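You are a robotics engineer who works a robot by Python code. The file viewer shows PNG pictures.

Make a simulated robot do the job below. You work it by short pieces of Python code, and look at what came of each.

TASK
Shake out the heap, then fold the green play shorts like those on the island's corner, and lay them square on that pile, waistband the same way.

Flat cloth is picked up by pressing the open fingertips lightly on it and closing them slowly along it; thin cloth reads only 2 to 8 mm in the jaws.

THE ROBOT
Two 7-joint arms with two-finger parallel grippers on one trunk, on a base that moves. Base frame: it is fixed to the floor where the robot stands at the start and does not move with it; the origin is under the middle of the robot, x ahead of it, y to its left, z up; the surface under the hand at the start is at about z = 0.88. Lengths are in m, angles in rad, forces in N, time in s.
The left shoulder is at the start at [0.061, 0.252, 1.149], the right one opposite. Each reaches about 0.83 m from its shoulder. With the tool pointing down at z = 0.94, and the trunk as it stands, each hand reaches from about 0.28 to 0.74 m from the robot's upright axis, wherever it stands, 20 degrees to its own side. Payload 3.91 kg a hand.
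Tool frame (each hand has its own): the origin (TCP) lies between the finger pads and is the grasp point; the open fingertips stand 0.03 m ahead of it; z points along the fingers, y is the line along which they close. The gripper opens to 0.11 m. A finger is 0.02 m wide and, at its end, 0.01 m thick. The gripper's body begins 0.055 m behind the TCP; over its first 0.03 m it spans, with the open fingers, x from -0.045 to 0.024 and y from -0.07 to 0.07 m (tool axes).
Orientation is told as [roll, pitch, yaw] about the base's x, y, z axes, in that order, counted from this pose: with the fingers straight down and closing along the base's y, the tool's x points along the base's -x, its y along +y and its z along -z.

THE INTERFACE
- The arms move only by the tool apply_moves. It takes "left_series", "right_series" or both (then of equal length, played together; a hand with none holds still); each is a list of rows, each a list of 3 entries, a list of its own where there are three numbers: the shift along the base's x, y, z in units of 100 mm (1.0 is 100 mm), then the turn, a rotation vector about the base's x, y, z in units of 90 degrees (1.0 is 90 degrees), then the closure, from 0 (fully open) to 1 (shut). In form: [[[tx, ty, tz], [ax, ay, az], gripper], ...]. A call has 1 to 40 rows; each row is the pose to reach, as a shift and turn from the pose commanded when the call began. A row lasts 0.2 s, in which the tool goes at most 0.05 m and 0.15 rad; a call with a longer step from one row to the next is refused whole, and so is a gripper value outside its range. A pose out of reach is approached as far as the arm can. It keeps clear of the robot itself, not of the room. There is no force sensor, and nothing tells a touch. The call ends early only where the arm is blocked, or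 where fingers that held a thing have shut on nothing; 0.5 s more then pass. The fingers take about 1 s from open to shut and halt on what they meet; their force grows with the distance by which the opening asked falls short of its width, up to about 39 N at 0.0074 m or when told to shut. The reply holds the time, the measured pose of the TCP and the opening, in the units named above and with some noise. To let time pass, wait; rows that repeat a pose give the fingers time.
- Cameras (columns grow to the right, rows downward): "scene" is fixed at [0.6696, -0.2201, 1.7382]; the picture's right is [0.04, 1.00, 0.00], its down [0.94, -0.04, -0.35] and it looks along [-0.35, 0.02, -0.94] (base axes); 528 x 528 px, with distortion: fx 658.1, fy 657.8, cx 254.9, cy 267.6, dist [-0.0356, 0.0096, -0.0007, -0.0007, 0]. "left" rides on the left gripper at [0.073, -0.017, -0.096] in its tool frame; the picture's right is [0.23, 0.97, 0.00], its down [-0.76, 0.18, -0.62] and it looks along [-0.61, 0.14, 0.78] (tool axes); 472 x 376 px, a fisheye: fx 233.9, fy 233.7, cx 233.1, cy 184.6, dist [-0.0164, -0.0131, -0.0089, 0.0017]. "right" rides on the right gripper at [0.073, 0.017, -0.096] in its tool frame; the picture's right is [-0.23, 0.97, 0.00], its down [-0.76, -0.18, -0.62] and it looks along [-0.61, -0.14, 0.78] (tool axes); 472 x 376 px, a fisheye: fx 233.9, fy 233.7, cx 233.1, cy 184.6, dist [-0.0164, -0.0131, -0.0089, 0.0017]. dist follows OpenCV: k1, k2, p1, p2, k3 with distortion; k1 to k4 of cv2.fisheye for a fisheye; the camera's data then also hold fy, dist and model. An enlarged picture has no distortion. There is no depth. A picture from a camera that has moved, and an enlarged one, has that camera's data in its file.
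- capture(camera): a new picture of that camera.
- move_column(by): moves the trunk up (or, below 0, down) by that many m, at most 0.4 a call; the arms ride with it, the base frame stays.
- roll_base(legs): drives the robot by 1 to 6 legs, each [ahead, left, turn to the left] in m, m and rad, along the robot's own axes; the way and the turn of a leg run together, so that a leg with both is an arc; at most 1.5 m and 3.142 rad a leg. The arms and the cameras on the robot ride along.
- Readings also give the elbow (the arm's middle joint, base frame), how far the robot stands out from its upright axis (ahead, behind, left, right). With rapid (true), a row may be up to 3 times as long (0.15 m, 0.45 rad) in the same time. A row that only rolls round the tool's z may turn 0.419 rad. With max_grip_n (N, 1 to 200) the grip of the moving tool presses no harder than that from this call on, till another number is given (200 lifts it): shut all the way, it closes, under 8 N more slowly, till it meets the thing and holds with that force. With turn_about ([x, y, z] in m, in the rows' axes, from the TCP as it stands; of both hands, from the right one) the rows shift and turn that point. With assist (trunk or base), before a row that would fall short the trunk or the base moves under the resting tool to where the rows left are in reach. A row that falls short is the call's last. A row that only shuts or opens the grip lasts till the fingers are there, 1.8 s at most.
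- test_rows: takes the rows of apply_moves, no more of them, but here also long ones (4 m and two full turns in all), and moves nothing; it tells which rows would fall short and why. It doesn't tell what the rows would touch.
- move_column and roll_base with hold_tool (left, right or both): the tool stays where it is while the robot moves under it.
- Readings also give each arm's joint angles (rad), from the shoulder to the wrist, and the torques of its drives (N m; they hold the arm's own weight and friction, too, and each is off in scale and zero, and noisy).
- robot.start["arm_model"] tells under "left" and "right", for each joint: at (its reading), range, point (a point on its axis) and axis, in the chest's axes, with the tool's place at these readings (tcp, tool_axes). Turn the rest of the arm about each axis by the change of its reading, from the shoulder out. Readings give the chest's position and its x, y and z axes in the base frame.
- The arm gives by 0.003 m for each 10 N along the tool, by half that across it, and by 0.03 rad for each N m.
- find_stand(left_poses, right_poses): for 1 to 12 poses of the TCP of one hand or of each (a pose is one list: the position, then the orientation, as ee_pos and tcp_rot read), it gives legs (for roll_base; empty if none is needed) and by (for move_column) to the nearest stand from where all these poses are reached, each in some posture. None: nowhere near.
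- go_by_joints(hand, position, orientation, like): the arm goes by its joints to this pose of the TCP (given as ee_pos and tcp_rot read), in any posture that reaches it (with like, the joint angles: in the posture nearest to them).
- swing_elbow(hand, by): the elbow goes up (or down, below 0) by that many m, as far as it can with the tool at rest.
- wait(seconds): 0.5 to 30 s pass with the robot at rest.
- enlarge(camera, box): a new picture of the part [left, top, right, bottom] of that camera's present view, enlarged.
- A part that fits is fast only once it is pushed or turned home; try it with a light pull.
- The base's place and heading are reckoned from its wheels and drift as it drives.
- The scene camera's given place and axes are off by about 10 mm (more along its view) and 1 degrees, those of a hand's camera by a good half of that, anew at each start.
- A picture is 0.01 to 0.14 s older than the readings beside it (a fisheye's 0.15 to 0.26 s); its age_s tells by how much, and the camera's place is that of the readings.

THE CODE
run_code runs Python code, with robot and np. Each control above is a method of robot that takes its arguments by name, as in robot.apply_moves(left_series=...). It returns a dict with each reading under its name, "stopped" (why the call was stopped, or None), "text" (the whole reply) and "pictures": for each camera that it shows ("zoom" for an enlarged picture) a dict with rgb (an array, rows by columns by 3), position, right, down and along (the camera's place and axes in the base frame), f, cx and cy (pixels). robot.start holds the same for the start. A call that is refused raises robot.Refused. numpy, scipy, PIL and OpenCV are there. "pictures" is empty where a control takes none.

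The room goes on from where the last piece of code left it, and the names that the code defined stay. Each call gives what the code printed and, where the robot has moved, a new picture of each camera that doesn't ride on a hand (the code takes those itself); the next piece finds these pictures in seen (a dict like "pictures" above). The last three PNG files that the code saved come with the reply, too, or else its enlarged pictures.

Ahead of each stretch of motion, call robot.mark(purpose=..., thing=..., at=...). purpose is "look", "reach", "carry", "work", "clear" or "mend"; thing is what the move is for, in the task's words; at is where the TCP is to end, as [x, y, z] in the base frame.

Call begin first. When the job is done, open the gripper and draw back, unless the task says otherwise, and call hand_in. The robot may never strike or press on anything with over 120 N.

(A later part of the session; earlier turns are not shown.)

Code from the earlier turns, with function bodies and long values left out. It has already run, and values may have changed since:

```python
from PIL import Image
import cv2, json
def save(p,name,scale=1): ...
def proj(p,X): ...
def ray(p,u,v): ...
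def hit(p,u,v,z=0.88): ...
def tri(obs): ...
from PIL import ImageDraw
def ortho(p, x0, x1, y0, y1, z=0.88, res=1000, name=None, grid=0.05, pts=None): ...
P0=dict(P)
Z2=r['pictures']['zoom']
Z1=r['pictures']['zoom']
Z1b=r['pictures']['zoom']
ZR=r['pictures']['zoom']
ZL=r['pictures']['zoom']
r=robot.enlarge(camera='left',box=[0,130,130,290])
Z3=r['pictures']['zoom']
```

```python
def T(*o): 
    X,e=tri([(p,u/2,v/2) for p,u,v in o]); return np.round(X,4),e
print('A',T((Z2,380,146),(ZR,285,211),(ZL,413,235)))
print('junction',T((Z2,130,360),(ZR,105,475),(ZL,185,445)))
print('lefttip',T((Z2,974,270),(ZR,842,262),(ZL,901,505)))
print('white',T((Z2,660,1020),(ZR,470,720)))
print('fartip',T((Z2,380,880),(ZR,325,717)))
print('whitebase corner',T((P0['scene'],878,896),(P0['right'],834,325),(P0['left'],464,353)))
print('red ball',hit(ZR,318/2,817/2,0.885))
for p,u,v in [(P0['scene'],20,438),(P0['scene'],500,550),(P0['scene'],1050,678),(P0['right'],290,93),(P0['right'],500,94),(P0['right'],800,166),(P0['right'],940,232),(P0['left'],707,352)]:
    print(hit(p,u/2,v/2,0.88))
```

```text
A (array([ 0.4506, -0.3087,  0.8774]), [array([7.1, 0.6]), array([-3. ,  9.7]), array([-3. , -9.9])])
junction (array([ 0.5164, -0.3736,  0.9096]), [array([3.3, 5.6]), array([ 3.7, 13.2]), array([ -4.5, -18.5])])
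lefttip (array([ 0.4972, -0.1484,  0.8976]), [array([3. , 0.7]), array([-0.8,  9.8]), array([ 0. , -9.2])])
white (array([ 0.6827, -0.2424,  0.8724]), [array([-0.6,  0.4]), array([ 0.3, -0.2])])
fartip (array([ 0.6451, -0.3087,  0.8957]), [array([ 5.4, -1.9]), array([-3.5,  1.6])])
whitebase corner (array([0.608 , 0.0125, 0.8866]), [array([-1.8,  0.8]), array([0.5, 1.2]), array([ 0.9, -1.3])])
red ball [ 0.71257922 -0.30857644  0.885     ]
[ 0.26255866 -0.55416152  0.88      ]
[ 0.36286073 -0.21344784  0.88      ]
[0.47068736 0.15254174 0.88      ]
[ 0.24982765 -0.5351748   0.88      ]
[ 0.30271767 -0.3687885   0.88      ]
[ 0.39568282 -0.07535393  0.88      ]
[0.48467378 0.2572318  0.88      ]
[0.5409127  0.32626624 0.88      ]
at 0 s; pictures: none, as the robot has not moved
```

```python
from scipy.spatial.transform import Rotation as Rot, Slerp
from scipy.optimize import least_squares
TH=np.radians(-16.5)
def Rz(a): return Rot.from_euler('z',a).as_matrix()
RI=Rz(TH)
def W(u,v,z): return RI@np.array([u,v,z],float)
def I(X): return RI.T@np.asarray(X,float)
R0=np.diag([-1.,1,-1])
AM=robot.start['arm_model']
def fk(h,q):
    m=AM[h]; R=np.eye(3); t=np.zeros(3); pts=[]
    for i in range(7):
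        a=np.array(m['axis'][i]); a/=np.linalg.norm(a); p=np.array(m['point'][i])
        pts.append(R@p+t)
        Ri=Rot.from_rotvec(a*(q[i]-m['at'][i])).as_matrix()
        t=R@(p-Ri@p)+t; R=R@Ri
    return R@np.array(m['tcp'])+t, R@np.array(m['tool_axes']).T, pts
def chest(u,v,hd,z=1.1577,pitch=0.447,dx=0.0428):
    Rb=Rz(hd); return np.array([u,v,0])+Rb@np.array([dx,0,z]), Rb@Rot.from_euler('y',pitch).as_matrix()
def ik(h,ch,X,R,q0,w=0.003):
    c,Rc=ch; Xc=Rc.T@(np.array(X)-c); Rt=Rc.T@R
    rg=np.array(AM[h]['range']); q0=np.clip(q0,rg[:,0]+.031,rg[:,1]-.031)
    def f(q):
        x,r,_=fk(h,q); return np.r_[x-Xc,0.2*Rot.from_matrix(r@Rt.T).as_rotvec(),w*(q-q0)]
    s=least_squares(f,q0,bounds=(rg[:,0]+.03,rg[:,1]-.03),max_nfev=60)
    e=f(s.x); pts=[Rc@p+c for p in fk(h,s.x)[2]]
    return s.x,np.linalg.norm(e[:3]),np.linalg.norm(e[3:6])/0.2,pts
def tool(yaw,tilt=0,tdir=0):
    # island frame; yaw about z, then fingers leaned by tilt toward heading tdir (deg)
    ax=np.array([np.sin(np.radians(tdir)),-np.cos(np.radians(tdir)),0])
    return Rot.from_rotvec(ax*np.radians(tilt)).as_matrix()@Rz(np.radians(yaw))@R0
print(tool(0,45,0)[:,2], I([0.4506,-0.3087,0.88]))
qL=np.array(AM['left']['at']); qR=np.array(AM['right']['at'])
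def run(h,ch,seq,q,verbose=True):
    out=[]
    for name,X,R in seq:
        q,e,er,pts=ik(h,ch,X,R,q); out.append((q,pts,X,R))
        if verbose: print('  ',h,name,np.round(q,2),'err %.3f %.2f'%(e,er),'elbow',np.round(pts[3],2))
    return out
for st in [(0.0,-0.2,0),(0.03,-0.13,-25),(0.05,-0.1,-35)]:
    ch=chest(st[0],st[1],np.radians(st[2])); print(st)
    run('left',ch,[('pre',(0.48,-0.15,1.05),tool(-45)),('A',(0.53,-0.18,0.91),tool(-70)),('up',(0.48,-0.1,1.35),tool(-90,10)),('lay',(0.39,-0.08,0.91),tool(-90,50)),('hem',(0.67,0,0.91),tool(0)),('mid',(0.67,-0.2,1.08),tool(0,0,-90)),('end',(0.67,-0.39,0.93),tool(0,0,90))],qL)
    run('right',ch,[('pre',(0.42,-0.35,1.2),tool(45,30)),('B',(0.48,-0.3,1.2),tool(90,40,60)),('up',(0.48,-0.33,1.35),tool(90,10)),('lay',(0.39,-0.32,0.91),tool(90,50)),('waistL',(0.39,-0.08,0.91),tool(90,60)),('pile',(0.40,-0.55,0.93),tool(90,85))],qR)
```

```text
[ 0.70710678  0.         -0.70710678] [ 0.51971971 -0.16801034  0.88      ]
(0.0, -0.2, 0)
   left pre [ 2.31  0.35 -1.67  1.67  1.84 -1.55  0.52] err 0.000 0.00 elbow [0.37 0.14 1.24]
   left A [ 2.07  0.2  -1.79  1.41  1.65 -1.37 -0.02] err 0.000 0.00 elbow [0.39 0.09 1.16]
   left up [ 2.77  0.28 -1.51  1.16  2.02 -1.98 -0.58] err 0.000 0.00 elbow [0.3  0.12 1.38]
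   left lay [ 1.97  0.48 -2.04  2.48  0.4  -1.78  0.53] err 0.008 0.02 elbow [0.37 0.18 1.12]
   left hem [ 1.83  0.28 -1.28  0.8   1.27 -1.61  0.48] err 0.000 0.00 elbow [0.38 0.12 1.1 ]
   left mid [ 2.18 -0.3  -1.24  0.19  1.31 -1.71  0.49] err 0.014 0.07 elbow [ 0.36 -0.07  1.21]
   left end [ 1.95 -0.37 -1.57  0.48  1.49 -1.24  0.86] err 0.065 0.29 elbow [ 0.36 -0.1   1.13]
   right pre [ 0.06  2.54  1.    2.16 -1.18  1.17 -2.61] err 0.000 0.00 elbow [ 0.18 -0.62  1.41]
   right B [-0.63  2.34  1.6   2.15 -1.57  1.06 -2.97] err 0.027 0.28 elbow [ 0.28 -0.67  1.27]
   right up [-0.59  2.54  2.    1.76 -1.23  1.91 -2.97] err 0.075 0.50 elbow [ 0.3  -0.62  1.31]
   right lay [-1.12  2.54  1.09  2.48 -2.73  1.58 -2.69] err 0.022 0.07 elbow [ 0.35 -0.62  1.14]
   right waistL [-1.12  2.54  1.22  2.42 -2.83  1.08 -2.8 ] err 0.152 0.60 elbow [ 0.35 -0.62  1.14]
   right pile [-0.06  1.8   0.12  2.48 -2.83  0.93 -2.97] err 0.059 0.57 elbow [ 0.13 -0.78  1.2 ]
(0.03, -0.13, -25)
   left pre [ 2.36  0.76 -1.68  2.08  1.85 -1.56  0.95] err 0.000 0.00 elbow [0.5  0.16 1.23]
   left A [ 2.11  0.67 -1.84  1.89  1.58 -1.35  0.42] err 0.000 0.00 elbow [0.52 0.12 1.17]
   left up [ 2.94  0.68 -1.6   1.61  2.17 -1.98 -0.1 ] err 0.009 0.06 elbow [0.42 0.17 1.37]
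   left lay [ 2.14  0.07 -2.32  2.48  1.02 -1.98  1.45] err 0.038 0.17 elbow [ 0.49 -0.07  1.17]
   left hem [ 2.17  1.03 -1.92  1.61  1.64 -1.34  1.  ] err 0.000 0.00 elbow [0.48 0.24 1.17]
   left mid [ 2.35  0.48 -1.78  1.19  1.86 -1.63  1.13] err 0.000 0.00 elbow [0.51 0.06 1.24]
   left end [ 2.   -0.24 -1.83  0.19  1.81 -1.44  0.87] err 0.012 0.06 elbow [ 0.43 -0.16  1.13]
   right pre [-0.51  2.54  1.57  2.05 -1.42  1.27 -2.86] err 0.023 0.10 elbow [ 0.12 -0.63  1.32]
   right B [-0.5   2.54  1.32  2.15 -1.77  0.51 -2.97] err 0.042 0.48 elbow [ 0.13 -0.64  1.31]
   right up [-0.41  2.54  1.68  2.03 -1.45  1.21 -2.97] err 0.102 0.89 elbow [ 0.11 -0.63  1.34]
   right lay [-1.12  2.54  1.13  2.43 -2.83  1.16 -2.97] err 0.031 0.13 elbow [ 0.17 -0.66  1.14]
   right waistL [-1.12  2.54  1.22  2.48 -2.83  0.8  -2.97] err 0.193 0.59 elbow [ 0.17 -0.66  1.14]
   right pile [-0.72  2.15  0.83  2.27 -2.83  0.75 -2.97] err 0.042 0.53 elbow [ 0.04 -0.71  1.21]
(0.05, -0.1, -35)
   left pre [ 2.4   0.91 -1.69  2.23  1.87 -1.57  1.14] err 0.000 0.00 elbow [0.56 0.15 1.23]
   left A [ 2.13  0.83 -1.87  2.05  1.54 -1.35  0.6 ] err 0.000 0.00 elbow [0.57 0.12 1.17]
   left up [ 2.94  0.82 -1.52  1.78  2.22 -1.98  0.15] err 0.022 0.14 elbow [0.49 0.17 1.35]
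   left lay [ 2.12 -0.06 -2.33  2.48  1.27 -1.98  1.76] err 0.040 0.19 elbow [ 0.49 -0.15  1.16]
   left hem [ 2.33  1.29 -2.09  1.85  1.59 -1.34  1.15] err 0.000 0.00 elbow [0.52 0.26 1.17]
   left mid [ 2.46  0.71 -1.9   1.45  1.9  -1.58  1.3 ] err 0.000 0.00 elbow [0.56 0.09 1.26]
   left end [ 2.07  0.06 -1.91  0.62  1.87 -1.42  1.13] err 0.000 0.00 elbow [ 0.51 -0.13  1.16]
   right pre [-0.55  2.54  1.58  2.07 -1.44  1.13 -2.97] err 0.040 0.18 elbow [ 0.06 -0.62  1.31]
   right B [-0.55  2.54  1.32  2.19 -1.9   0.37 -2.97] err 0.062 0.57 elbow [ 0.06 -0.62  1.3 ]
   right up [-0.31  2.54  1.52  2.13 -1.63  0.89 -2.97] err 0.110 1.00 elbow [ 0.02 -0.59  1.36]
   right lay [-1.1   2.54  1.13  2.39 -2.83  0.97 -2.97] err 0.042 0.20 elbow [ 0.1  -0.64  1.14]
   right waistL [-1.12  2.54  1.21  2.48 -2.83  0.67 -2.97] err 0.202 0.59 elbow [ 0.1  -0.64  1.14]
   right pile [-0.79  2.31  0.89  2.11 -2.83  0.57 -2.97] err 0.039 0.52 elbow [ 0.01 -0.66  1.21]
at 0 s; pictures: none, as the robot has not moved
```

```python
tgt=W(-0.04,-0.17,0); print(tgt)
leg=Rz(-TH/2)@tgt
robot.mark(purpose='reach',thing='heap of green play shorts',at=[float(x) for x in W(0.32,-0.214,1.238)])
r=robot.roll_base(legs=[[float(leg[0]),float(leg[1]),float(TH)]])
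print(r['text']); last=r
P1={c:robot.capture(camera=c)['pictures'][c] for c in ['scene','left','right']}
save(P1['left'],'left.png',2); save(P1['right'],'right.png',2)
```

```text
[-0.0866354  -0.15163874  0.        ]
t: 2.4
left_ee_pos: [0.2491, -0.2914, 1.2382]
left_tcp_rot: [0.0, -0.004, -0.281]
left_gripper_width: 0.11
left_joint angles: [2.679, 0.094, -1.461, 1.52, 2.227, -1.745, 1.518]
left_joint torques: [13.85, 2.39, 7.26, -3.97, 0.01, 0.01, -0.2]
left_elbow: [0.294, 0.0061, 1.357]
right_ee_pos: [0.1317, -0.6347, 1.1766]
right_tcp_rot: [0.006, 0.007, -0.281]
right_gripper_width: 0.11
right_joint angles: [0.546, 2.026, 0.323, 2.033, -0.962, 1.717, -2.576]
right_joint torques: [6.48, 10.28, 5.15, -5.47, 0.12, -0.16, -0.04]
right_elbow: [-0.1631, -0.696, 1.306]
trunk travel left (down, up): [-0.412, 0.103]
robot x, y, heading: [-0.0851, -0.1476, -0.271]
stands out: [0.42, 0.29, 0.32, 0.63]
chest position: [-0.0446, -0.1621, 1.1576]
chest axes: [[0.8678, -0.2455, -0.4321], [0.2724, 0.9622, 0.0004], [0.4156, -0.118, 0.9018]]
at 2 s; pictures: scene, left.png, right.png
```

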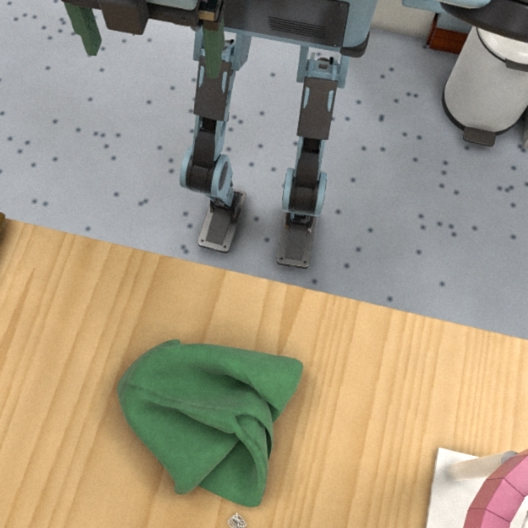

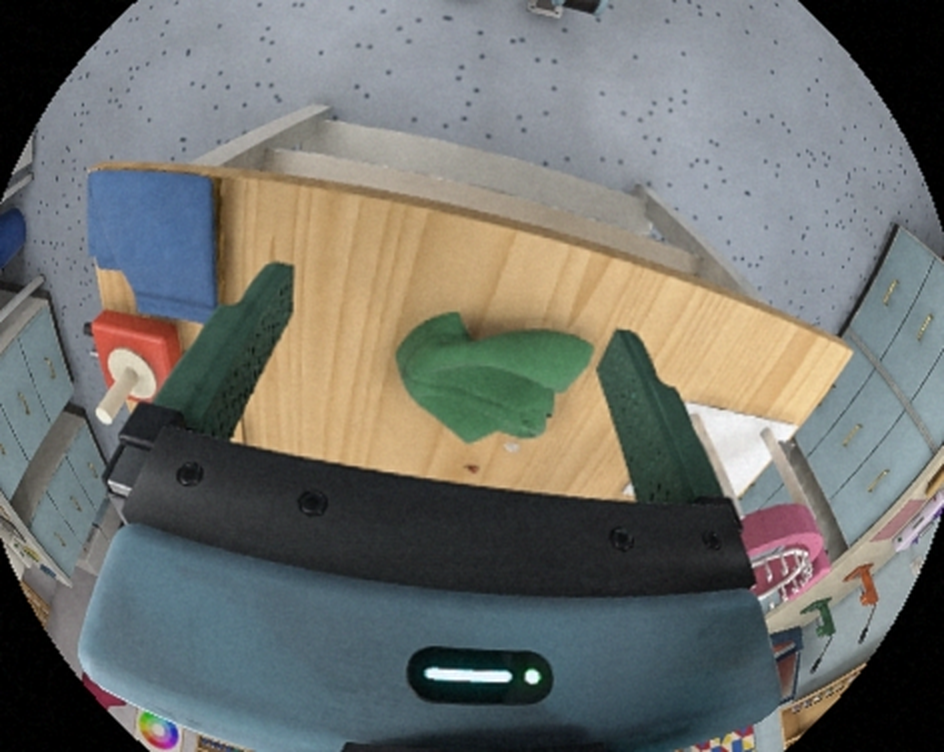

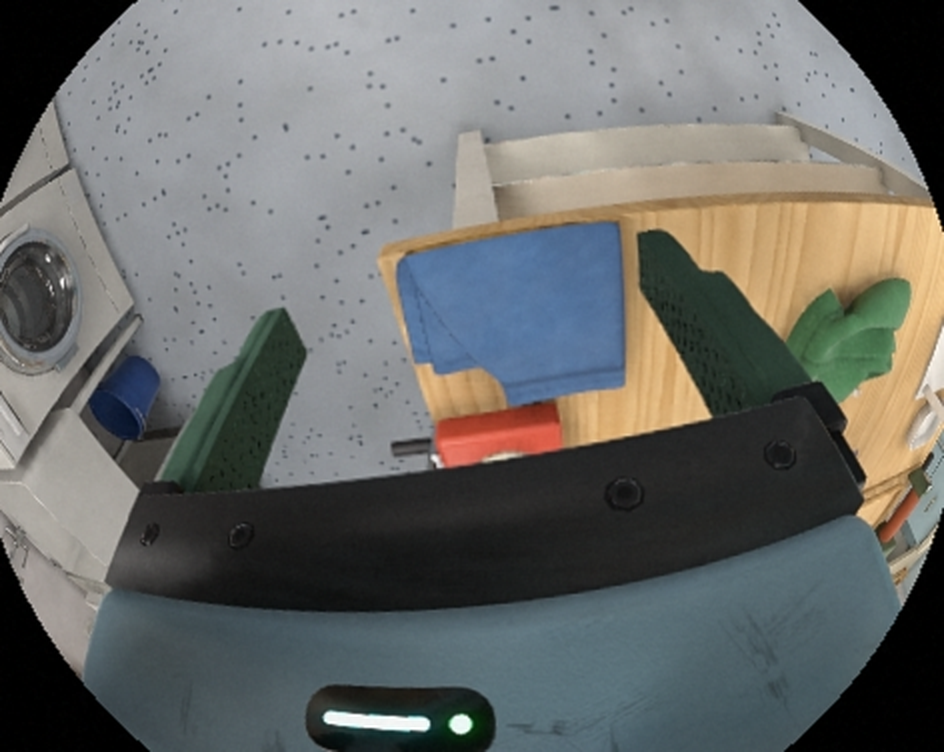

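```python
def zoom(c,box,name=None,s=2):
    p=robot.enlarge(camera=c,box=[int(b) for b in box])['pictures']['zoom']
    if name: save(p,name,s)
    return p
ZP1=zoom('right',[185,85,320,220],'z1.png')
ZL1=zoom('left',[190,135,305,250],'z2.png')
ZR1=zoom('right',[375,120,465,210],'z3.png')
```

```text
at 2 s; pictures: z1.png, z2.png, z3.png
```

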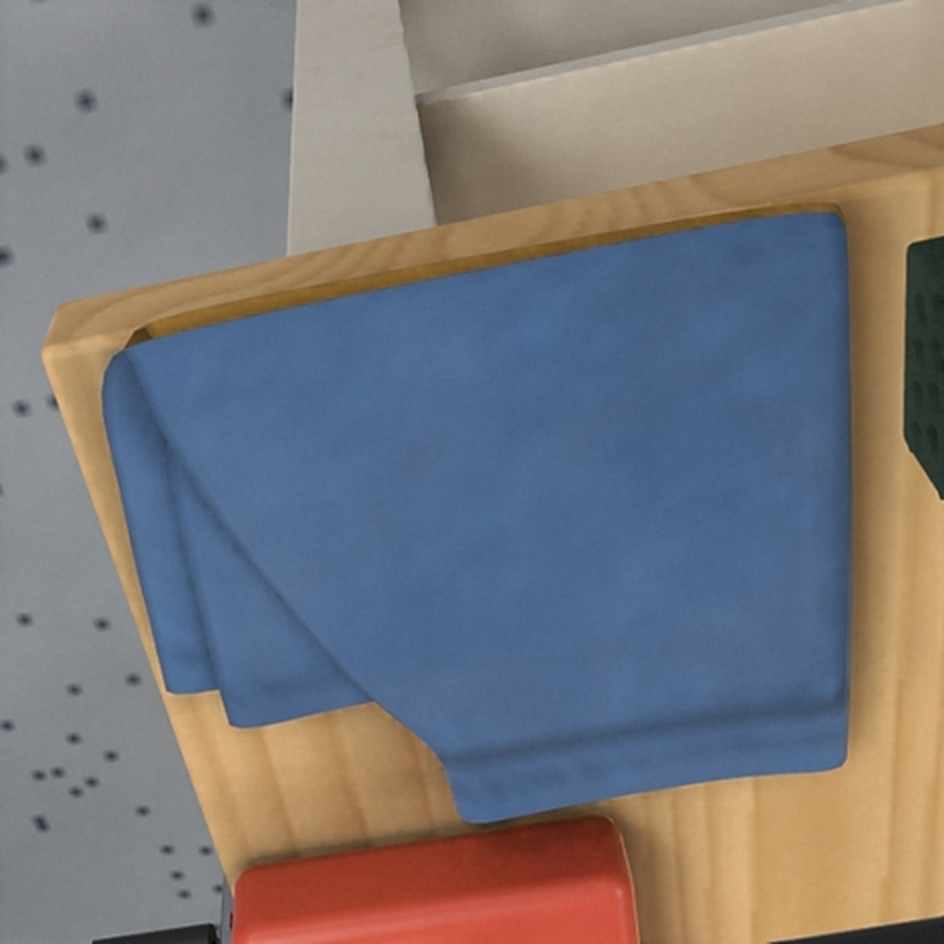

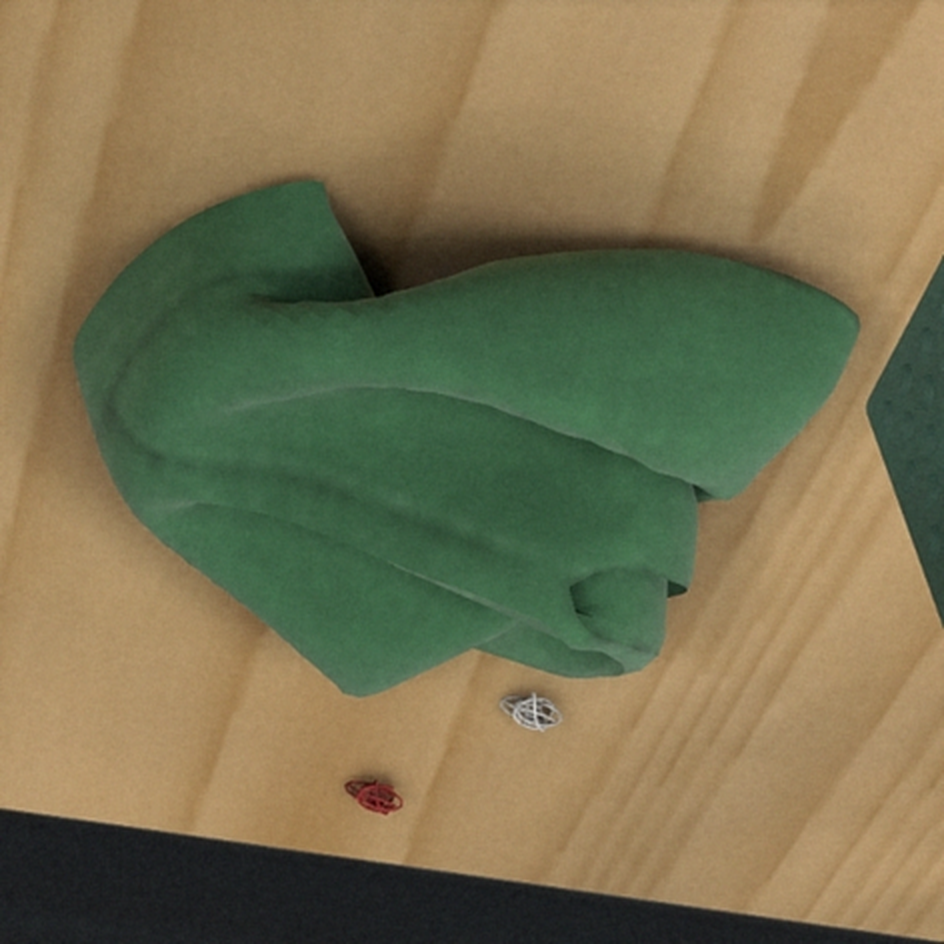

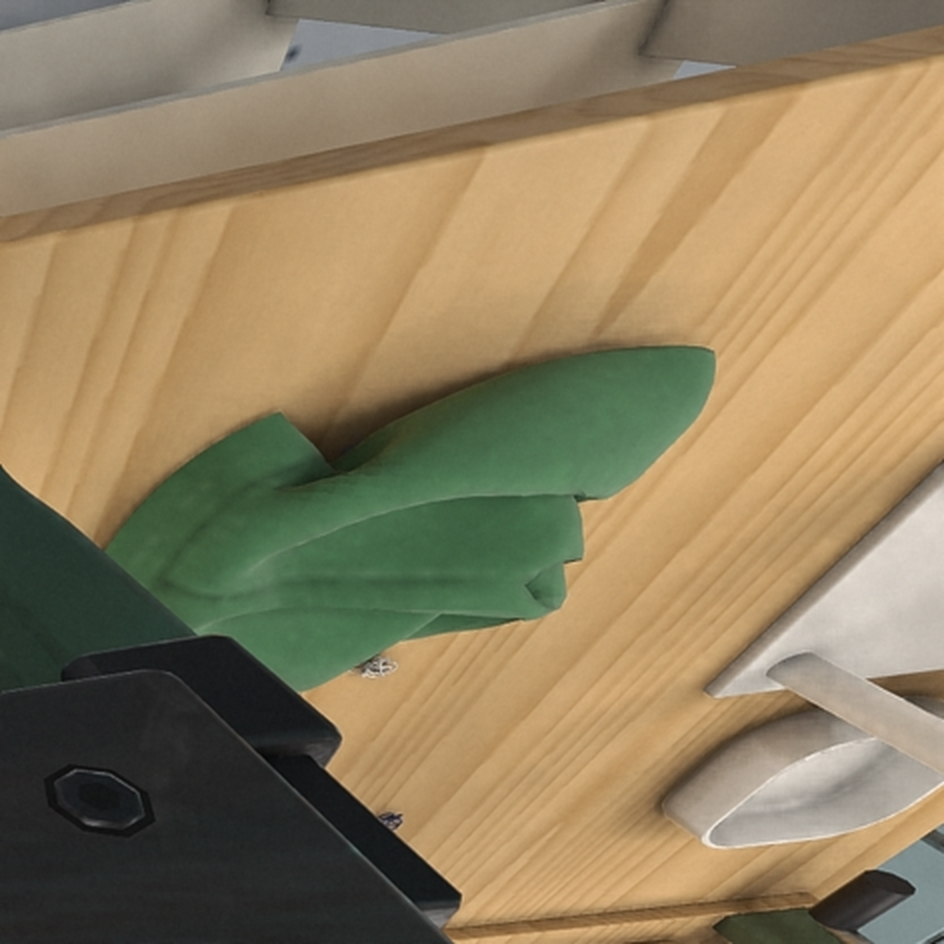

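```python
from scipy import ndimage as ndi
from scipy.spatial import cKDTree
def dots(p):
    img=p['rgb'].astype(float); g=img.mean(2)
    bg=ndi.median_filter(g,11); d=ndi.gaussian_filter(bg-g,0.8)
    col=np.stack([ndi.median_filter(img[...,i],11) for i in range(3)],-1)
    floor=(col[...,2]>col[...,0]-2)&(col[...,2]-col[...,0]<32)&(bg>115)&(abs(col[...,1]-col.mean(2))<5)
    floor=ndi.binary_erosion(floor,iterations=4)
    mx=(d==ndi.maximum_filter(d,5))&(d>12)&floor
    out=[]
    for y,x in zip(*np.nonzero(mx)):
        w=np.clip(d[y-2:y+3,x-2:x+3]-0.4*d[y,x],0,None)
        if w.shape!=(5,5): continue
        yy,xx=np.mgrid[-2:3,-2:3]; out.append((x+(w*xx).sum()/w.sum(),y+(w*yy).sum()/w.sum()))
    return np.array(out)
ims={'s0':P0['scene'],'s1':P1['scene'],'l0':P0['left'],'l1':P1['left'],'r0':P0['right'],'r1':P1['right']}
D={k:dots(p) for k,p in ims.items()}
F={k:np.array([hit(ims[k],u,v,0) for u,v in D[k]]) for k in ims}
for k in D: print(k,len(D[k]))
im=Image.new('RGB',(1100,900),'white'); d=ImageDraw.Draw(im)
cols={'s0':'black','s1':'gray','l0':'red','l1':'orange','r0':'blue','r1':'cyan'}
for k in F:
    for X in F[k]:
        c=((X[1]+1.3)*500,(X[0]+0.9)*500); d.ellipse([c[0]-2,c[1]-2,c[0]+2,c[1]+2],fill=cols[k])
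im.save('dots.png')
```

```text
s0 86
s1 97
l0 199
l1 247
r0 138
r1 235
at 2 s; pictures: dots.png
```

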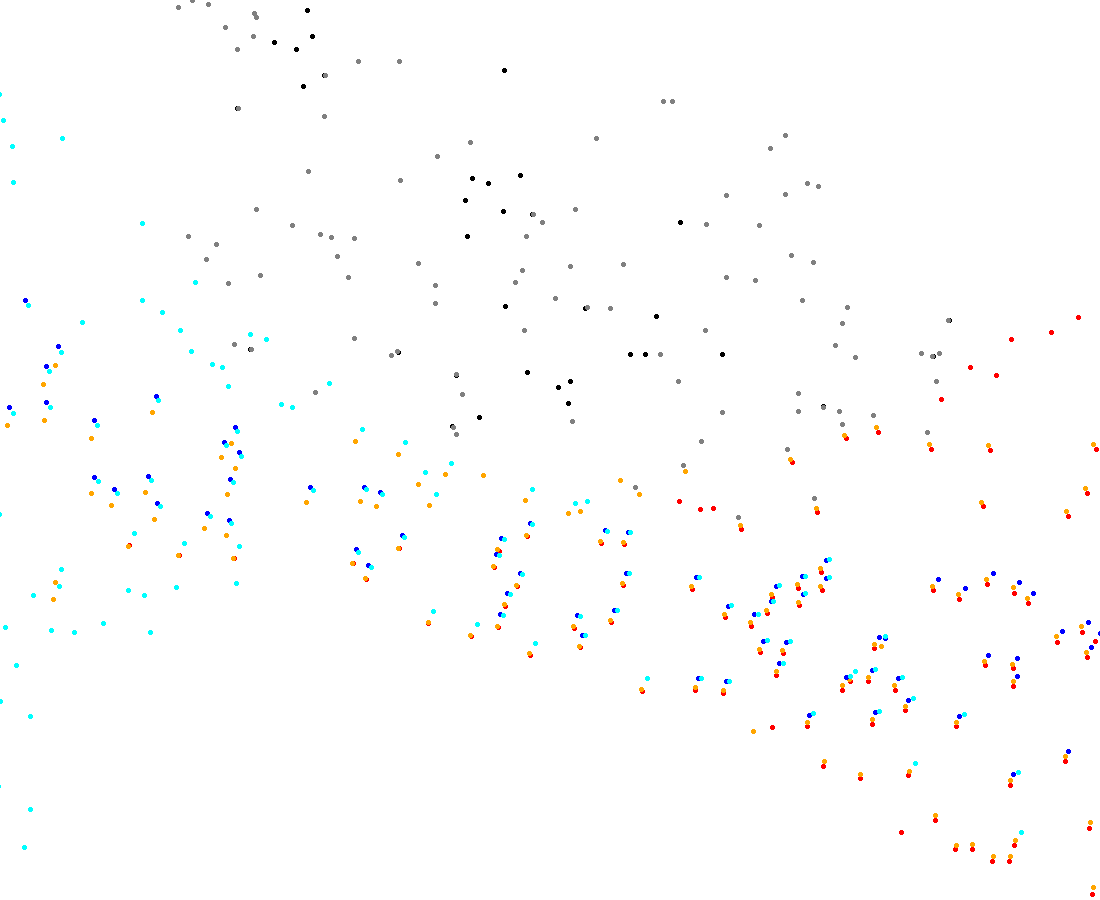

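```python
FT={}
for c in ['left','right']:
    a=zoom(c,[115,115,175,195] if c=='left' else [115,135,175,195]); b=zoom(c,[280,145,340,205] if c=='left' else [295,100,355,160]); FT[c]=(a,b)
Image.fromarray(np.vstack([np.hstack([FT[c][0]['rgb'],FT[c][1]['rgb']]) for c in FT])).point(lambda x:min(255,int(255*(x/255)**0.6))).save('ft.png')
def pose(r,h): return np.array(r[h+'_ee_pos']), Rot.from_euler('xyz',r[h+'_tcp_rot']).as_matrix()@R0
for c in FT:
    X,R=pose(last,c)
    for i,s in enumerate([-1,1]):
        print(c,s,[np.round(proj(FT[c][i],X+R@np.array([x,s*0.055,0.03])),1) for x in (-0.01,0,0.01)])
```

```text
left -1 [array([259.8, 228.6]), array([258.7, 153.5]), array([257.5,  71.5])]
left 1 [array([176.8, 285.4]), array([220.1, 205.3]), array([267. , 118.7])]
right -1 [array([364.3, 351.9]), array([322.4, 275.7]), array([277. , 193.2])]
right 1 [array([158.4, 391. ]), array([159.1, 304.2]), array([159.9, 209.5])]
at 2 s; pictures: ft.png
```

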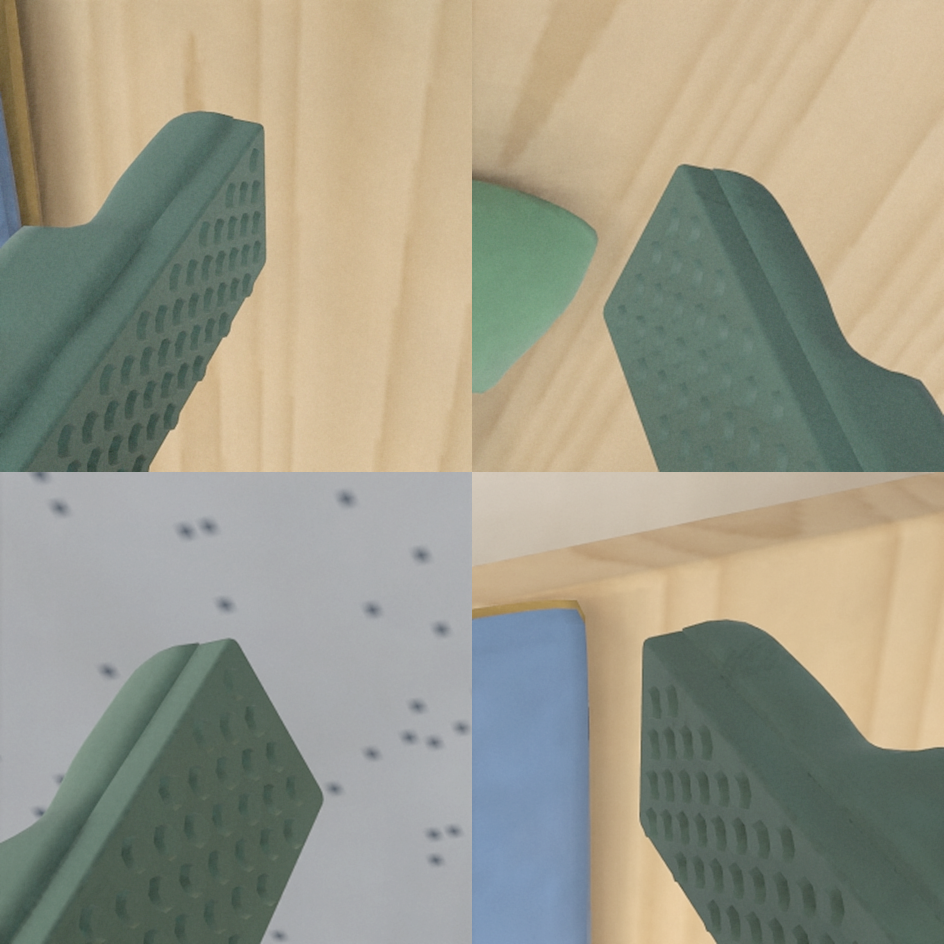

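```python
MOUNT={'left':np.array([0.073,-0.017,-0.096]),'right':np.array([0.073,0.017,-0.096])}
def corr(p,cam,par,drift=None):
    # par: translation (3) and rotation (3) in the camera's own axes
    Rc=np.stack([p['right'],p['down'],p['along']],1); U,_,Vt=np.linalg.svd(Rc); Rc=U@Vt
    pos=p['position']+Rc@par[:3]; Rc=Rc@Rot.from_rotvec(par[3:6]).as_matrix()
    if drift is not None:
        Rd=Rz(drift[2]); pos=Rd@pos+np.array([drift[0],drift[1],0]); Rc=Rd@Rc
    q=dict(p); q['position']=pos; q['right'],q['down'],q['along']=Rc.T; return q
def C(x,p,cam,st):
    i={'scene':0,'left':6,'right':12}[cam]
    return corr(p,cam,x[i:i+6],x[18:21] if (st==0 and cam!='scene') else None)
info={'s0':('scene',0),'s1':('scene',1),'l0':('left',0),'l1':('left',1),'r0':('right',0),'r1':('right',1)}
marks={
 'A':[(Z2,'scene',0,380,146),(ZR,'right',0,285,211),(ZL,'left',0,413,235),(ZL1,'left',1,320,181),(ZR1,'right',1,278,412)],
 'white':[(Z2,'scene',0,660,1020),(ZR,'right',0,470,720),(ZL1,'left',1,532,711),(ZR1,'right',1,377,667)],
 'wb':[(P0['scene'],'scene',0,878,896),(P0['right'],'right',0,834,325),(P0['left'],'left',0,464,353),(ZR1,'right',1,944,465)][:3],
 'tl':[(P0['left'],'left',0,707,352),(P1['left'],'left',1,853,350)],
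 'w1':[(Z1,'right',0,910,872),(ZP1,'right',1,846,768)],
 'w2':[(Z1,'right',0,618,856),(ZP1,'right',1,465,821)],
 'h1':[(Z1,'right',0,400,720),(ZP1,'right',1,232,726)],
 'h2':[(Z1,'right',0,337,674),(ZP1,'right',1,167,691)],
 'ltip':[(Z2,'scene',0,974,270),(ZR,'right',0,842,262),(ZL,'left',0,901,505),(ZL1,'left',1,859,320),(ZR1,'right',1,715,352)],
}
ftobs={'left':[(0,-1,0.01,264,124),(0,-1,-0.01,266,270),(1,1,0.01,211,163),(1,1,-0.01,132,313)],'right':[(0,-1,0.01,233,166),(0,-1,-0.01,324,328),(1,1,0.01,172,168),(1,1,-0.01,168,348)]}
def camray(p,u,v):
    d=ray(p,u,v); Rc=np.stack([p['right'],p['down'],p['along']],1); return Rc.T@d
CR={k:np.array([camray(ims[k],u,v) for u,v in D[k]]) for k in ims}
def floorpts(x,k):
    q=C(x,ims[k],*info[k]); d=CR[k]@np.stack([q['right'],q['down'],q['along']]); t=-q['position'][2]/d[:,2]
    return q['position']+t[:,None]*d,t
def rays2X(rs):
    A=np.zeros((3,3));b=np.zeros(3)
    for o,d in rs:
        M=np.eye(3)-np.outer(d,d);A+=M;b+=M@o
    return np.linalg.solve(A,b)
MR={n:[camray(p,u/2-.25,v/2-.25) for p,c,s,u,v in o] for n,o in marks.items()}
def markfit(x,n):
    rs=[]
    for (p,c,s,u,v),cr in zip(marks[n],MR[n]):
        q=C(x,p,c,s); rs.append((q['position'],cr@np.stack([q['right'],q['down'],q['along']])))
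    X=rays2X(rs); return X,np.concatenate([np.cross(X-o,d) for o,d in rs])
pairs=[('l0','l1'),('r0','r1'),('l1','r1'),('l0','r0'),('s1','l1'),('s1','r1'),('s1','l0'),('s0','r1'),('s0','l1')]
x=np.zeros(24); lastpose={c:pose(last,c) for c in FT}
for thr in [0.035,0.02,0.012,0.01]:
    M={}
    for a,b in pairs:
        Fa,ta=floorpts(x,a);Fb,tb=floorpts(x,b)
        d1,i1=cKDTree(Fb).query(Fa); d2,i2=cKDTree(Fa).query(Fb)
        M[a,b]=np.array([(i,j) for i,j in enumerate(i1) if i2[j]==i and d1[i]<thr and 0<ta[i]<2.1 and 0<tb[j]<2.1]).reshape(-1,2).astype(int)
    def res(x):
        o=[]; Fk={k:floorpts(x,k)[0] for k in ims}
        for (a,b),m in M.items(): o.append(((Fk[a][m[:,0]]-Fk[b][m[:,1]])[:,:2]/0.006).ravel())
        for n in marks: o.append(markfit(x,n)[1]/0.0012)
        for c in FT:
            X,R=lastpose[c]
            for i,s,xx,u,v in ftobs[c]:
                o.append((proj(C(x,FT[c][i],c,1),X+R@np.array([xx*(1+x[23]),s*(0.055+x[21]),0.03+x[22]]))-[u,v])/4)
        o.append(x/np.array([.01,.01,.015,.017,.017,.017]+[.005,.005,.005,.01,.01,.01]*2+[.006,.006,.01,.002,.001,.1]))
        return np.concatenate(o)
    s=least_squares(res,x,loss='soft_l1',x_scale=0.01); x=s.x
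    print(thr,{k:len(v) for k,v in M.items()},s.cost)
print(np.round(x[:18].reshape(3,6),4),np.round(x[18:],4))
CAL=x.copy()
for n in marks:
    X,e=markfit(x,n); print(n,np.round(X,4),'island',np.round(I(X),4),np.round(np.abs(e).max(),4))
```

```text
0.035 {('l0', 'l1'): 114, ('r0', 'r1'): 91, ('l1', 'r1'): 90, ('l0', 'r0'): 55, ('s1', 'l1'): 8, ('s1', 'r1'): 2, ('s1', 'l0'): 5, ('s0', 'r1'): 2, ('s0', 'l1'): 7} 245.9022437755327
0.02 {('l0', 'l1'): 113, ('r0', 'r1'): 93, ('l1', 'r1'): 108, ('l0', 'r0'): 66, ('s1', 'l1'): 8, ('s1', 'r1'): 3, ('s1', 'l0'): 7, ('s0', 'r1'): 3, ('s0', 'l1'): 7} 39.75837739714123
0.012 {('l0', 'l1'): 111, ('r0', 'r1'): 92, ('l1', 'r1'): 108, ('l0', 'r0'): 65, ('s1', 'l1'): 8, ('s1', 'r1'): 3, ('s1', 'l0'): 7, ('s0', 'r1'): 3, ('s0', 'l1'): 7} 35.589187229559876
0.01 {('l0', 'l1'): 110, ('r0', 'r1'): 91, ('l1', 'r1'): 107, ('l0', 'r0'): 65, ('s1', 'l1'): 8, ('s1', 'r1'): 3, ('s1', 'l0'): 7, ('s0', 'r1'): 3, ('s0', 'l1'): 7} 32.11491356210899
[[-0.0027 -0.0014  0.0079 -0.0064  0.0109  0.0135]
 [ 0.0016 -0.0042 -0.006  -0.0048  0.0042  0.0022]
 [ 0.0005  0.0002  0.007  -0.0143  0.0075 -0.0007]] [-0.0023 -0.0024  0.007  -0.0005 -0.0002 -0.0405]
A [ 0.4525 -0.306   0.8774] island [ 0.5208 -0.1649  0.8774] 0.001
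white [ 0.6838 -0.2408  0.882 ] island [ 0.724  -0.0367  0.882 ] 0.0006
wb [0.6121 0.017  0.8811] island [0.582  0.1902 0.8811] 0.0014
tl [0.5347 0.3409 0.8732] island [0.4159 0.4787 0.8732] 0.0019
w1 [ 0.4397 -0.6018  0.8987] island [ 0.5925 -0.4522  0.8987] 0.0015
w2 [ 0.4008 -0.7251  0.8991] island [ 0.5902 -0.5814  0.8991] 0.0002
h1 [ 0.3272 -0.7745  0.8953] island [ 0.5337 -0.6496  0.8953] 0.0002
h2 [ 0.3061 -0.7865  0.8926] island [ 0.5169 -0.6672  0.8926] 0.0001
ltip [ 0.4998 -0.1455  0.894 ] island [0.5205 0.0025 0.894 ] 0.0004
at 2 s; pictures: none, as the robot has not moved
```

```python
def isl(p):
    q=dict(p)
    for k in ['position','right','down','along']: q[k]=RI.T@p[k]
    return q
def K(p,cam,st=1): return isl(C(CAL,p,cam,st))
def cap(c,name=None,s=2):
    p=robot.capture(camera=c)['pictures'][c]
    if name: save(p,name,s)
    return K(p,c)
def zm(c,box,name=None,s=2): return K(zoom(c,box,name,s),c)
ZT=0.875
ortho(K(ZP1,'right'),0.37,0.64,-0.70,-0.42,z=0.898,res=3500,name='o1.png',grid=0.02)
ortho(K(ZL1,'left'),0.45,0.80,-0.32,0.05,z=ZT,res=2700,name='o2.png',grid=0.02)
ortho(K(P1['scene'],'scene'),0.3,0.80,-0.5,0.3,z=ZT,res=1400,name='o3.png',grid=0.05)
for u,v in [(43,355),(500,258),(940,168)]: print(hit(K(ZP1,'right'),u/2,v/2,ZT))
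for u,v in [(20,438),(500,550),(1050,678)]: print(hit(K(P1['scene'],'scene'),u/2,v/2,ZT))
```

```text
[ 0.40390535 -0.67243809  0.875     ]
[ 0.40413012 -0.53966588  0.875     ]
[ 0.40525466 -0.42158901  0.875     ]
[ 0.40515464 -0.4464322   0.875     ]
[ 0.40952467 -0.09411951  0.875     ]
[0.41432709 0.28660469 0.875     ]
at 2 s; pictures: o1.png, o2.png, o3.png
```

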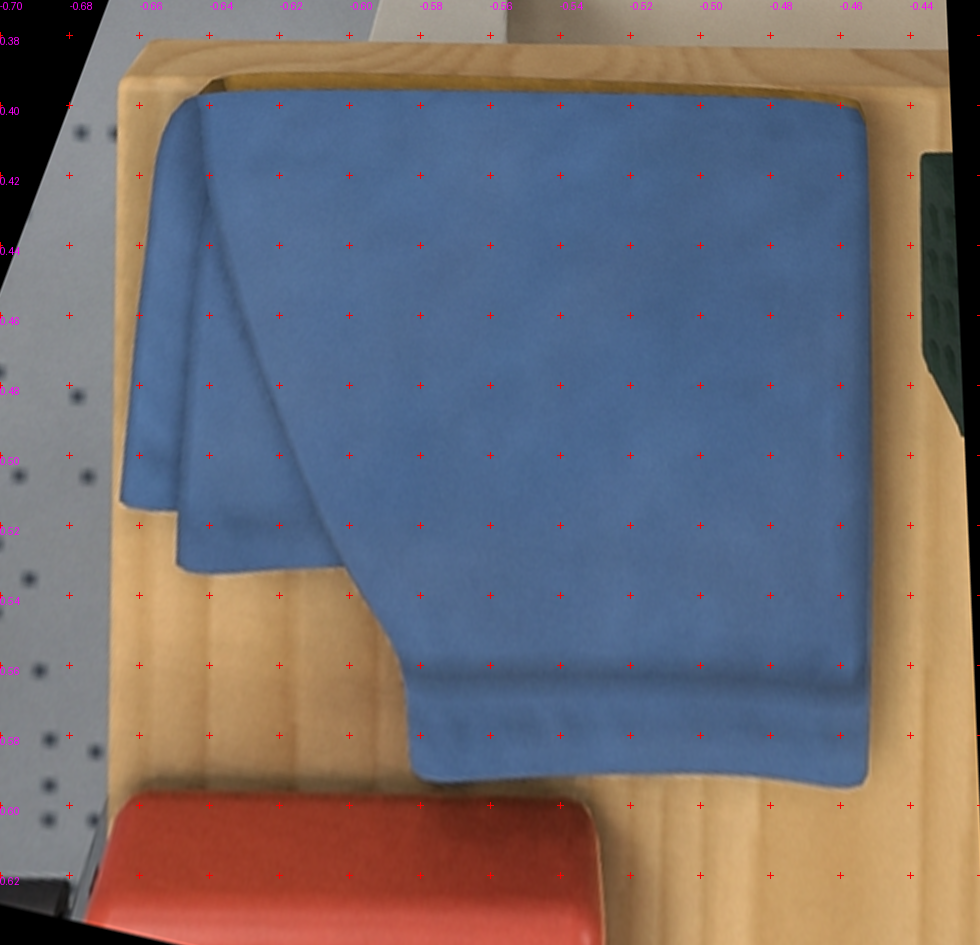

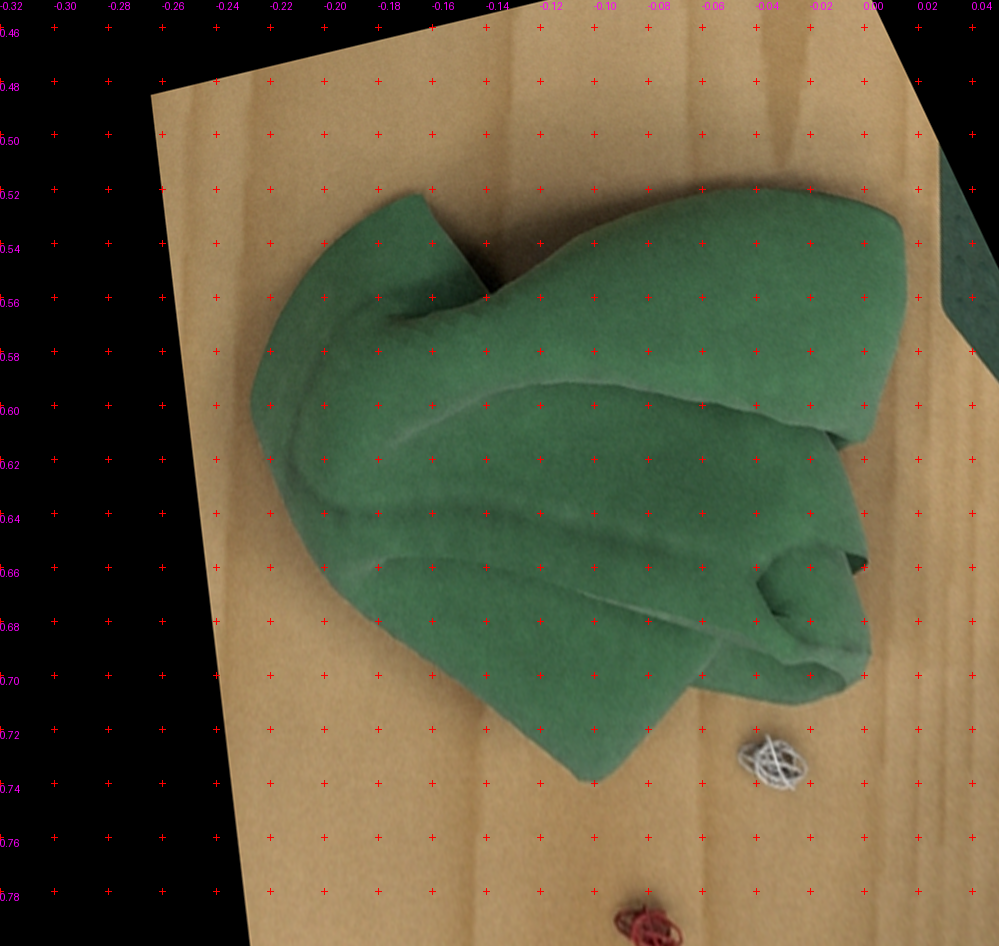

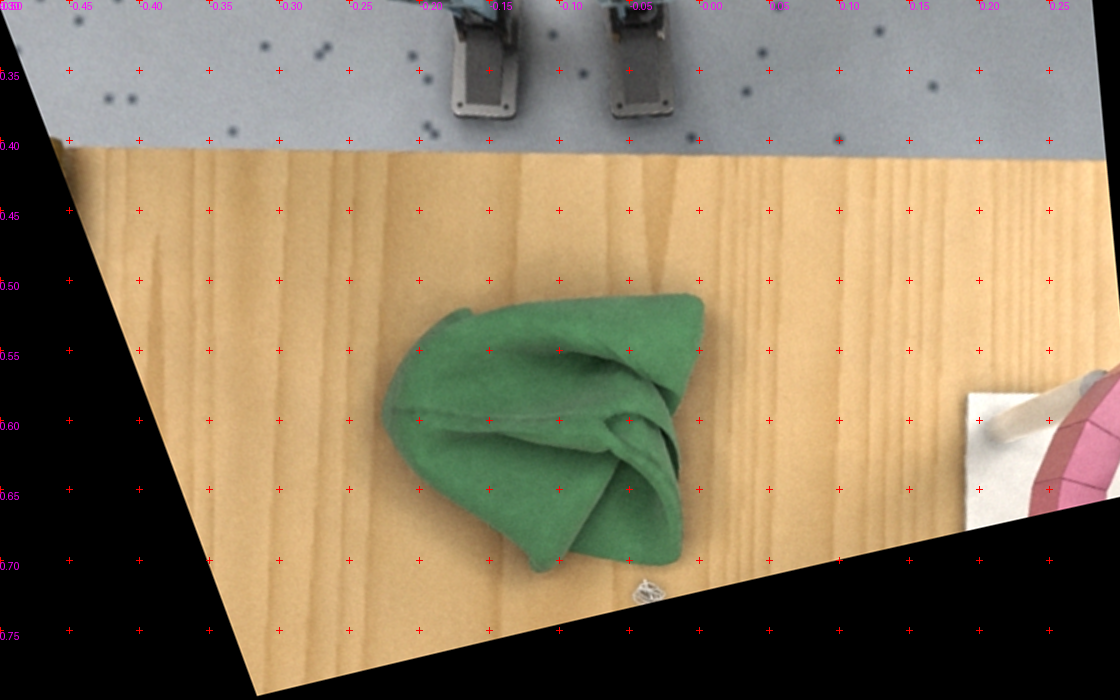

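```python
def samp(p,U,V,Zz,gray=True):
    uv=proj(p,np.stack([U,V,Zz+0*U],-1)).astype(np.float32)
    img=p.setdefault('_g',np.log(p['rgb'].astype(np.float32).mean(2)+5)) if gray else p['rgb']
    return cv2.remap(img,uv[...,0],uv[...,1],cv2.INTER_LINEAR,borderValue=0)
def sweep(views,u0,u1,v0,v1,zs,res=1000,win=5):
    V,U=np.meshgrid(np.arange(v0,v1,1/res),np.arange(u0,u1,1/res)); S=[]
    for z in zs:
        hs=[]
        for p in views:
            g=samp(p,U,V,z); h=cv2.GaussianBlur(g,(0,0),0.8)-cv2.GaussianBlur(g,(0,0),4); hs.append(h/np.sqrt(cv2.GaussianBlur(h*h,(0,0),3)+1e-5))
        m=sum(hs); sc=(m*m-sum(h*h for h in hs))/(len(hs)*(len(hs)-1)); S.append(cv2.GaussianBlur(sc,(0,0),win))
    S=np.array(S); return U,V,zs[S.argmax(0)],S.max(0)
views=[K(Z2,'scene'),K(ZR,'right',0),K(ZL,'left',0),K(ZL1,'left'),K(ZR1,'right')]
U,V,H,Q=sweep(views,0.49,0.72,-0.26,0.02,np.arange(0.868,0.96,0.001),win=3)
hm=cv2.applyColorMap(np.clip((H-0.868)/0.09*255,0,255).astype(np.uint8),cv2.COLORMAP_JET)[...,::-1].copy(); hm[Q<0.2]//=3
Image.fromarray(hm).resize((hm.shape[1]*3,hm.shape[0]*3),0).save('h.png')
print('     ',np.round(V[0,20:150:10],2))
for i in range(20,120,10): print('%.2f'%U[i,0],[int(round((H[i,j]-ZT)*1000)) if Q[i,j]>0.2 else None for j in range(20,150,10)])
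```

```text
[-0.24 -0.23 -0.22 -0.21 -0.2  -0.19 -0.18 -0.17 -0.16 -0.15 -0.14 -0.13
 -0.12]
0.51 [0, 1, 60, 53, 2, 81, None, 10, -1, 21, 1, 1, 6]
0.52 [-1, 1, 2, 2, 1, 6, 3, 2, 1, 7, 1, 2, 47]
0.53 [1, 1, 1, 36, 5, 3, 3, 37, 43, 8, 33, 1, 79]
0.54 [-1, 1, 38, 5, 4, 29, 25, 39, 40, 10, 54, 27, 75]
0.55 [2, 1, 3, 5, 17, 67, 68, None, 52, None, 52, 52, 54]
0.56 [1, 1, 23, 10, 40, None, 48, 27, 50, 51, 51, None, None]
0.57 [-2, 1, 18, 25, 16, None, 47, 48, 48, 44, 44, 18, 18]
0.58 [7, 1, 18, 36, 40, None, None, 45, None, -5, None, 26, 25]
0.59 [None, 77, 17, None, 43, 49, 51, None, 53, 32, 30, 24, 30]
0.60 [35, 3, 68, 33, 45, 47, 47, 44, 38, 37, 38, 40, 44]
at 2 s; pictures: h.png
```

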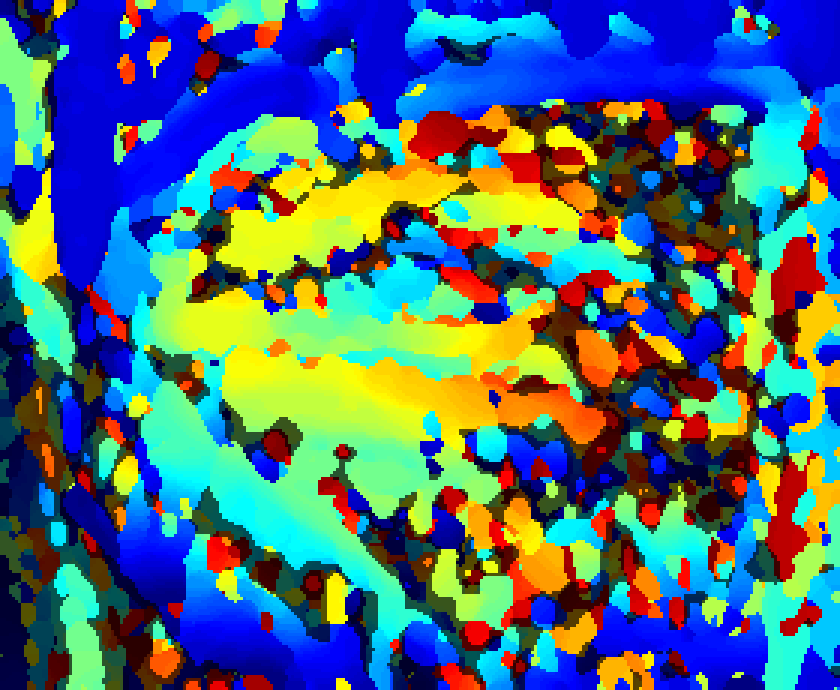

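```python
ZT=0.876
def ipose(r,h):
    X,R=pose(r,h); return RI.T@X, RI.T@R
CMD={h:[ipose(last,h)[0], RI.T@Rz(-0.2757)@R0, 0.0] for h in ['left','right']}
def clo(w): return float(np.clip(1-w/0.11,0,1))
from scipy.interpolate import PchipInterpolator
def path(h,wps,n=None,vmax=0.04,wmax=0.13,ease=True):
    # wps: list of (X,R,g); smooth curve from the commanded pose through them
    pts=[tuple(CMD[h])]+[(np.array(a,float),b,c) for a,b,c in wps]
    d=[max(np.linalg.norm(b[0]-a[0])/vmax,Rot.from_matrix(b[1]@a[1].T).magnitude()/wmax,abs(b[2]-a[2])/0.3,1e-3) for a,b in zip(pts,pts[1:])]
    s=np.r_[0,np.cumsum(d)]
    if n is None: n=int(np.ceil(s[-1]*(1.12 if ease else 1)))+(1 if ease else 0)
    t=np.arange(1,n+1)/n
    if ease:
        a=min(0.3,2.0/n); vv=1/(1-a)
        t=np.where(t<a,vv*t*t/(2*a),np.where(t>1-a,1-vv*(1-t)**2/(2*a),vv*(t-a/2)))
    t=np.clip(t*s[-1],0,s[-1])
    Xs=PchipInterpolator(s,np.array([p[0] for p in pts]))(t); Rs=Slerp(s,Rot.from_matrix([p[1] for p in pts]))(t).as_matrix(); gs=np.interp(t,s,[p[2] for p in pts])
    return [(Xs[i],Rs[i],float(gs[i])) for i in range(n)]
def rows(h,seq):
    X0,Rc,_=CMD[h]
    return [[[float(a) for a in RI@(X-X0)*10],[float(a) for a in RI@Rot.from_matrix(R@Rc.T).as_rotvec()/(np.pi/2)],float(np.clip(g,0,1))] for X,R,g in seq]
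def args(L,R):
    a={}
    if L is not None and R is not None:
        n=max(len(L),len(R)); L=list(L)+[L[-1]]*(n-len(L)); R=list(R)+[R[-1]]*(n-len(R))
    if L is not None: a['left_series']=rows('left',L)
    if R is not None: a['right_series']=rows('right',R)
    return a
def test(L=None,R=None,**k):
    r=robot.test_rows(**args(L,R),**k); print(r['text']); return r
def show(r):
    for h in ['left','right']:
        X,R=ipose(r,h); print(h,'pos',np.round(X,4),'d(mm)',np.round((X-CMD[h][0])*1000,1),'rot err',np.round(Rot.from_matrix(R@CMD[h][1].T).as_rotvec(),3),'w',r[h+'_gripper_width'],'q',r[h+'_joint angles'],'tq',r[h+'_joint torques'],'elb',np.round(I(r[h+'_elbow']),2))
    print('t',r['t'],'stopped',r['stopped'],'chest',np.round(I(r['chest position']),3))
def go(L=None,R=None,**k):
    global last
    r=robot.apply_moves(**args(L,R),**k); last=r
    for h,s in (('left',L),('right',R)):
        if s is not None: CMD[h]=[np.array(s[-1][0]),s[-1][1],s[-1][2]]
    show(r)
    extra=[l for l in r['text'].split('\n') if not l.startswith(('t:','left_','right_','trunk travel','robot x','stands out','chest'))]
    if extra: print(extra)
    return r
def mark(p,thing,X): robot.mark(purpose=p,thing=thing,at=[float(a) for a in RI@np.array(X)])
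A=np.array([0.521,-0.165,ZT]); ang=33
e_in=np.array([np.cos(np.radians(ang)),np.sin(np.radians(ang)),0]); e_b=np.array([e_in[1],-e_in[0],0])
RA=tool(ang,33,ang)
tip=A+e_b*0.014+e_in*0.010+np.array([0,0,0.0055])
XA=tip-RA[:,2]*0.03
pre=XA-RA[:,2]*0.055
print(XA,pre)
L=path('left',[(pre+np.array([-0.02,-0.01,0.05]),RA,clo(0.05)),(pre,RA,clo(0.05))]); print(len(L))
test(L=L+[(XA,RA,clo(0.05))]);
```

```text
[ 0.52330847 -0.18019395  0.90666012] [ 0.49818597 -0.19650869  0.952787  ]
11
every row is in reach
at 2 s; pictures: scene
```

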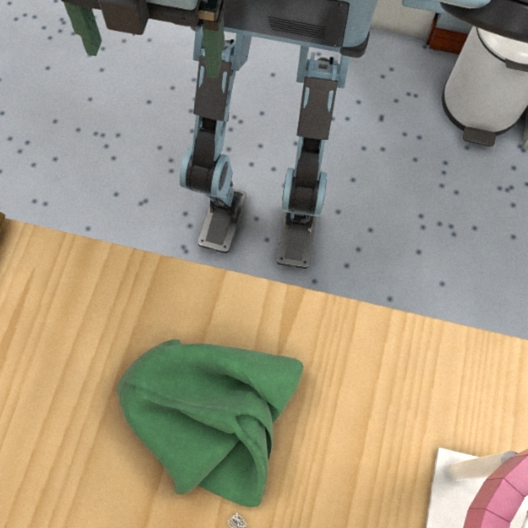

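```python
mark('reach','waistband corner of the green play shorts',XA)
r=go(L=L)
pl=cap('left','left.png'); zl=zm('left',[150,90,320,260],'z1.png')
```

```text
left pos [ 0.4989 -0.1959  0.9529] d(mm) [0.7 0.6 0.1] rot err [ 0.001  0.001 -0.002] w 0.0502 q [2.374, -0.15, -2.108, 1.45, 1.501, -1.339, 2.142] tq [17.24, 1.87, 6.85, -2.55, -0.32, -0.26, -0.26] elb [0.33 0.01 1.25]
right pos [ 0.3066 -0.571   1.1767] d(mm) [0.1 0.1 0.1] rot err [ 0.006  0.007 -0.005] w 0.11 q [0.548, 2.026, 0.325, 2.033, -0.962, 1.719, -2.576] tq [6.31, 9.74, 5.04, -5.26, 0.14, -0.21, -0.02] elb [ 0.04 -0.71  1.31]
t 5.1 stopped None chest [ 0.004 -0.168  1.157]
["left joints allow a turn about the tool's z of: [5.061, -0.873]"]
at 5 s; pictures: scene, left.png, z1.png
```

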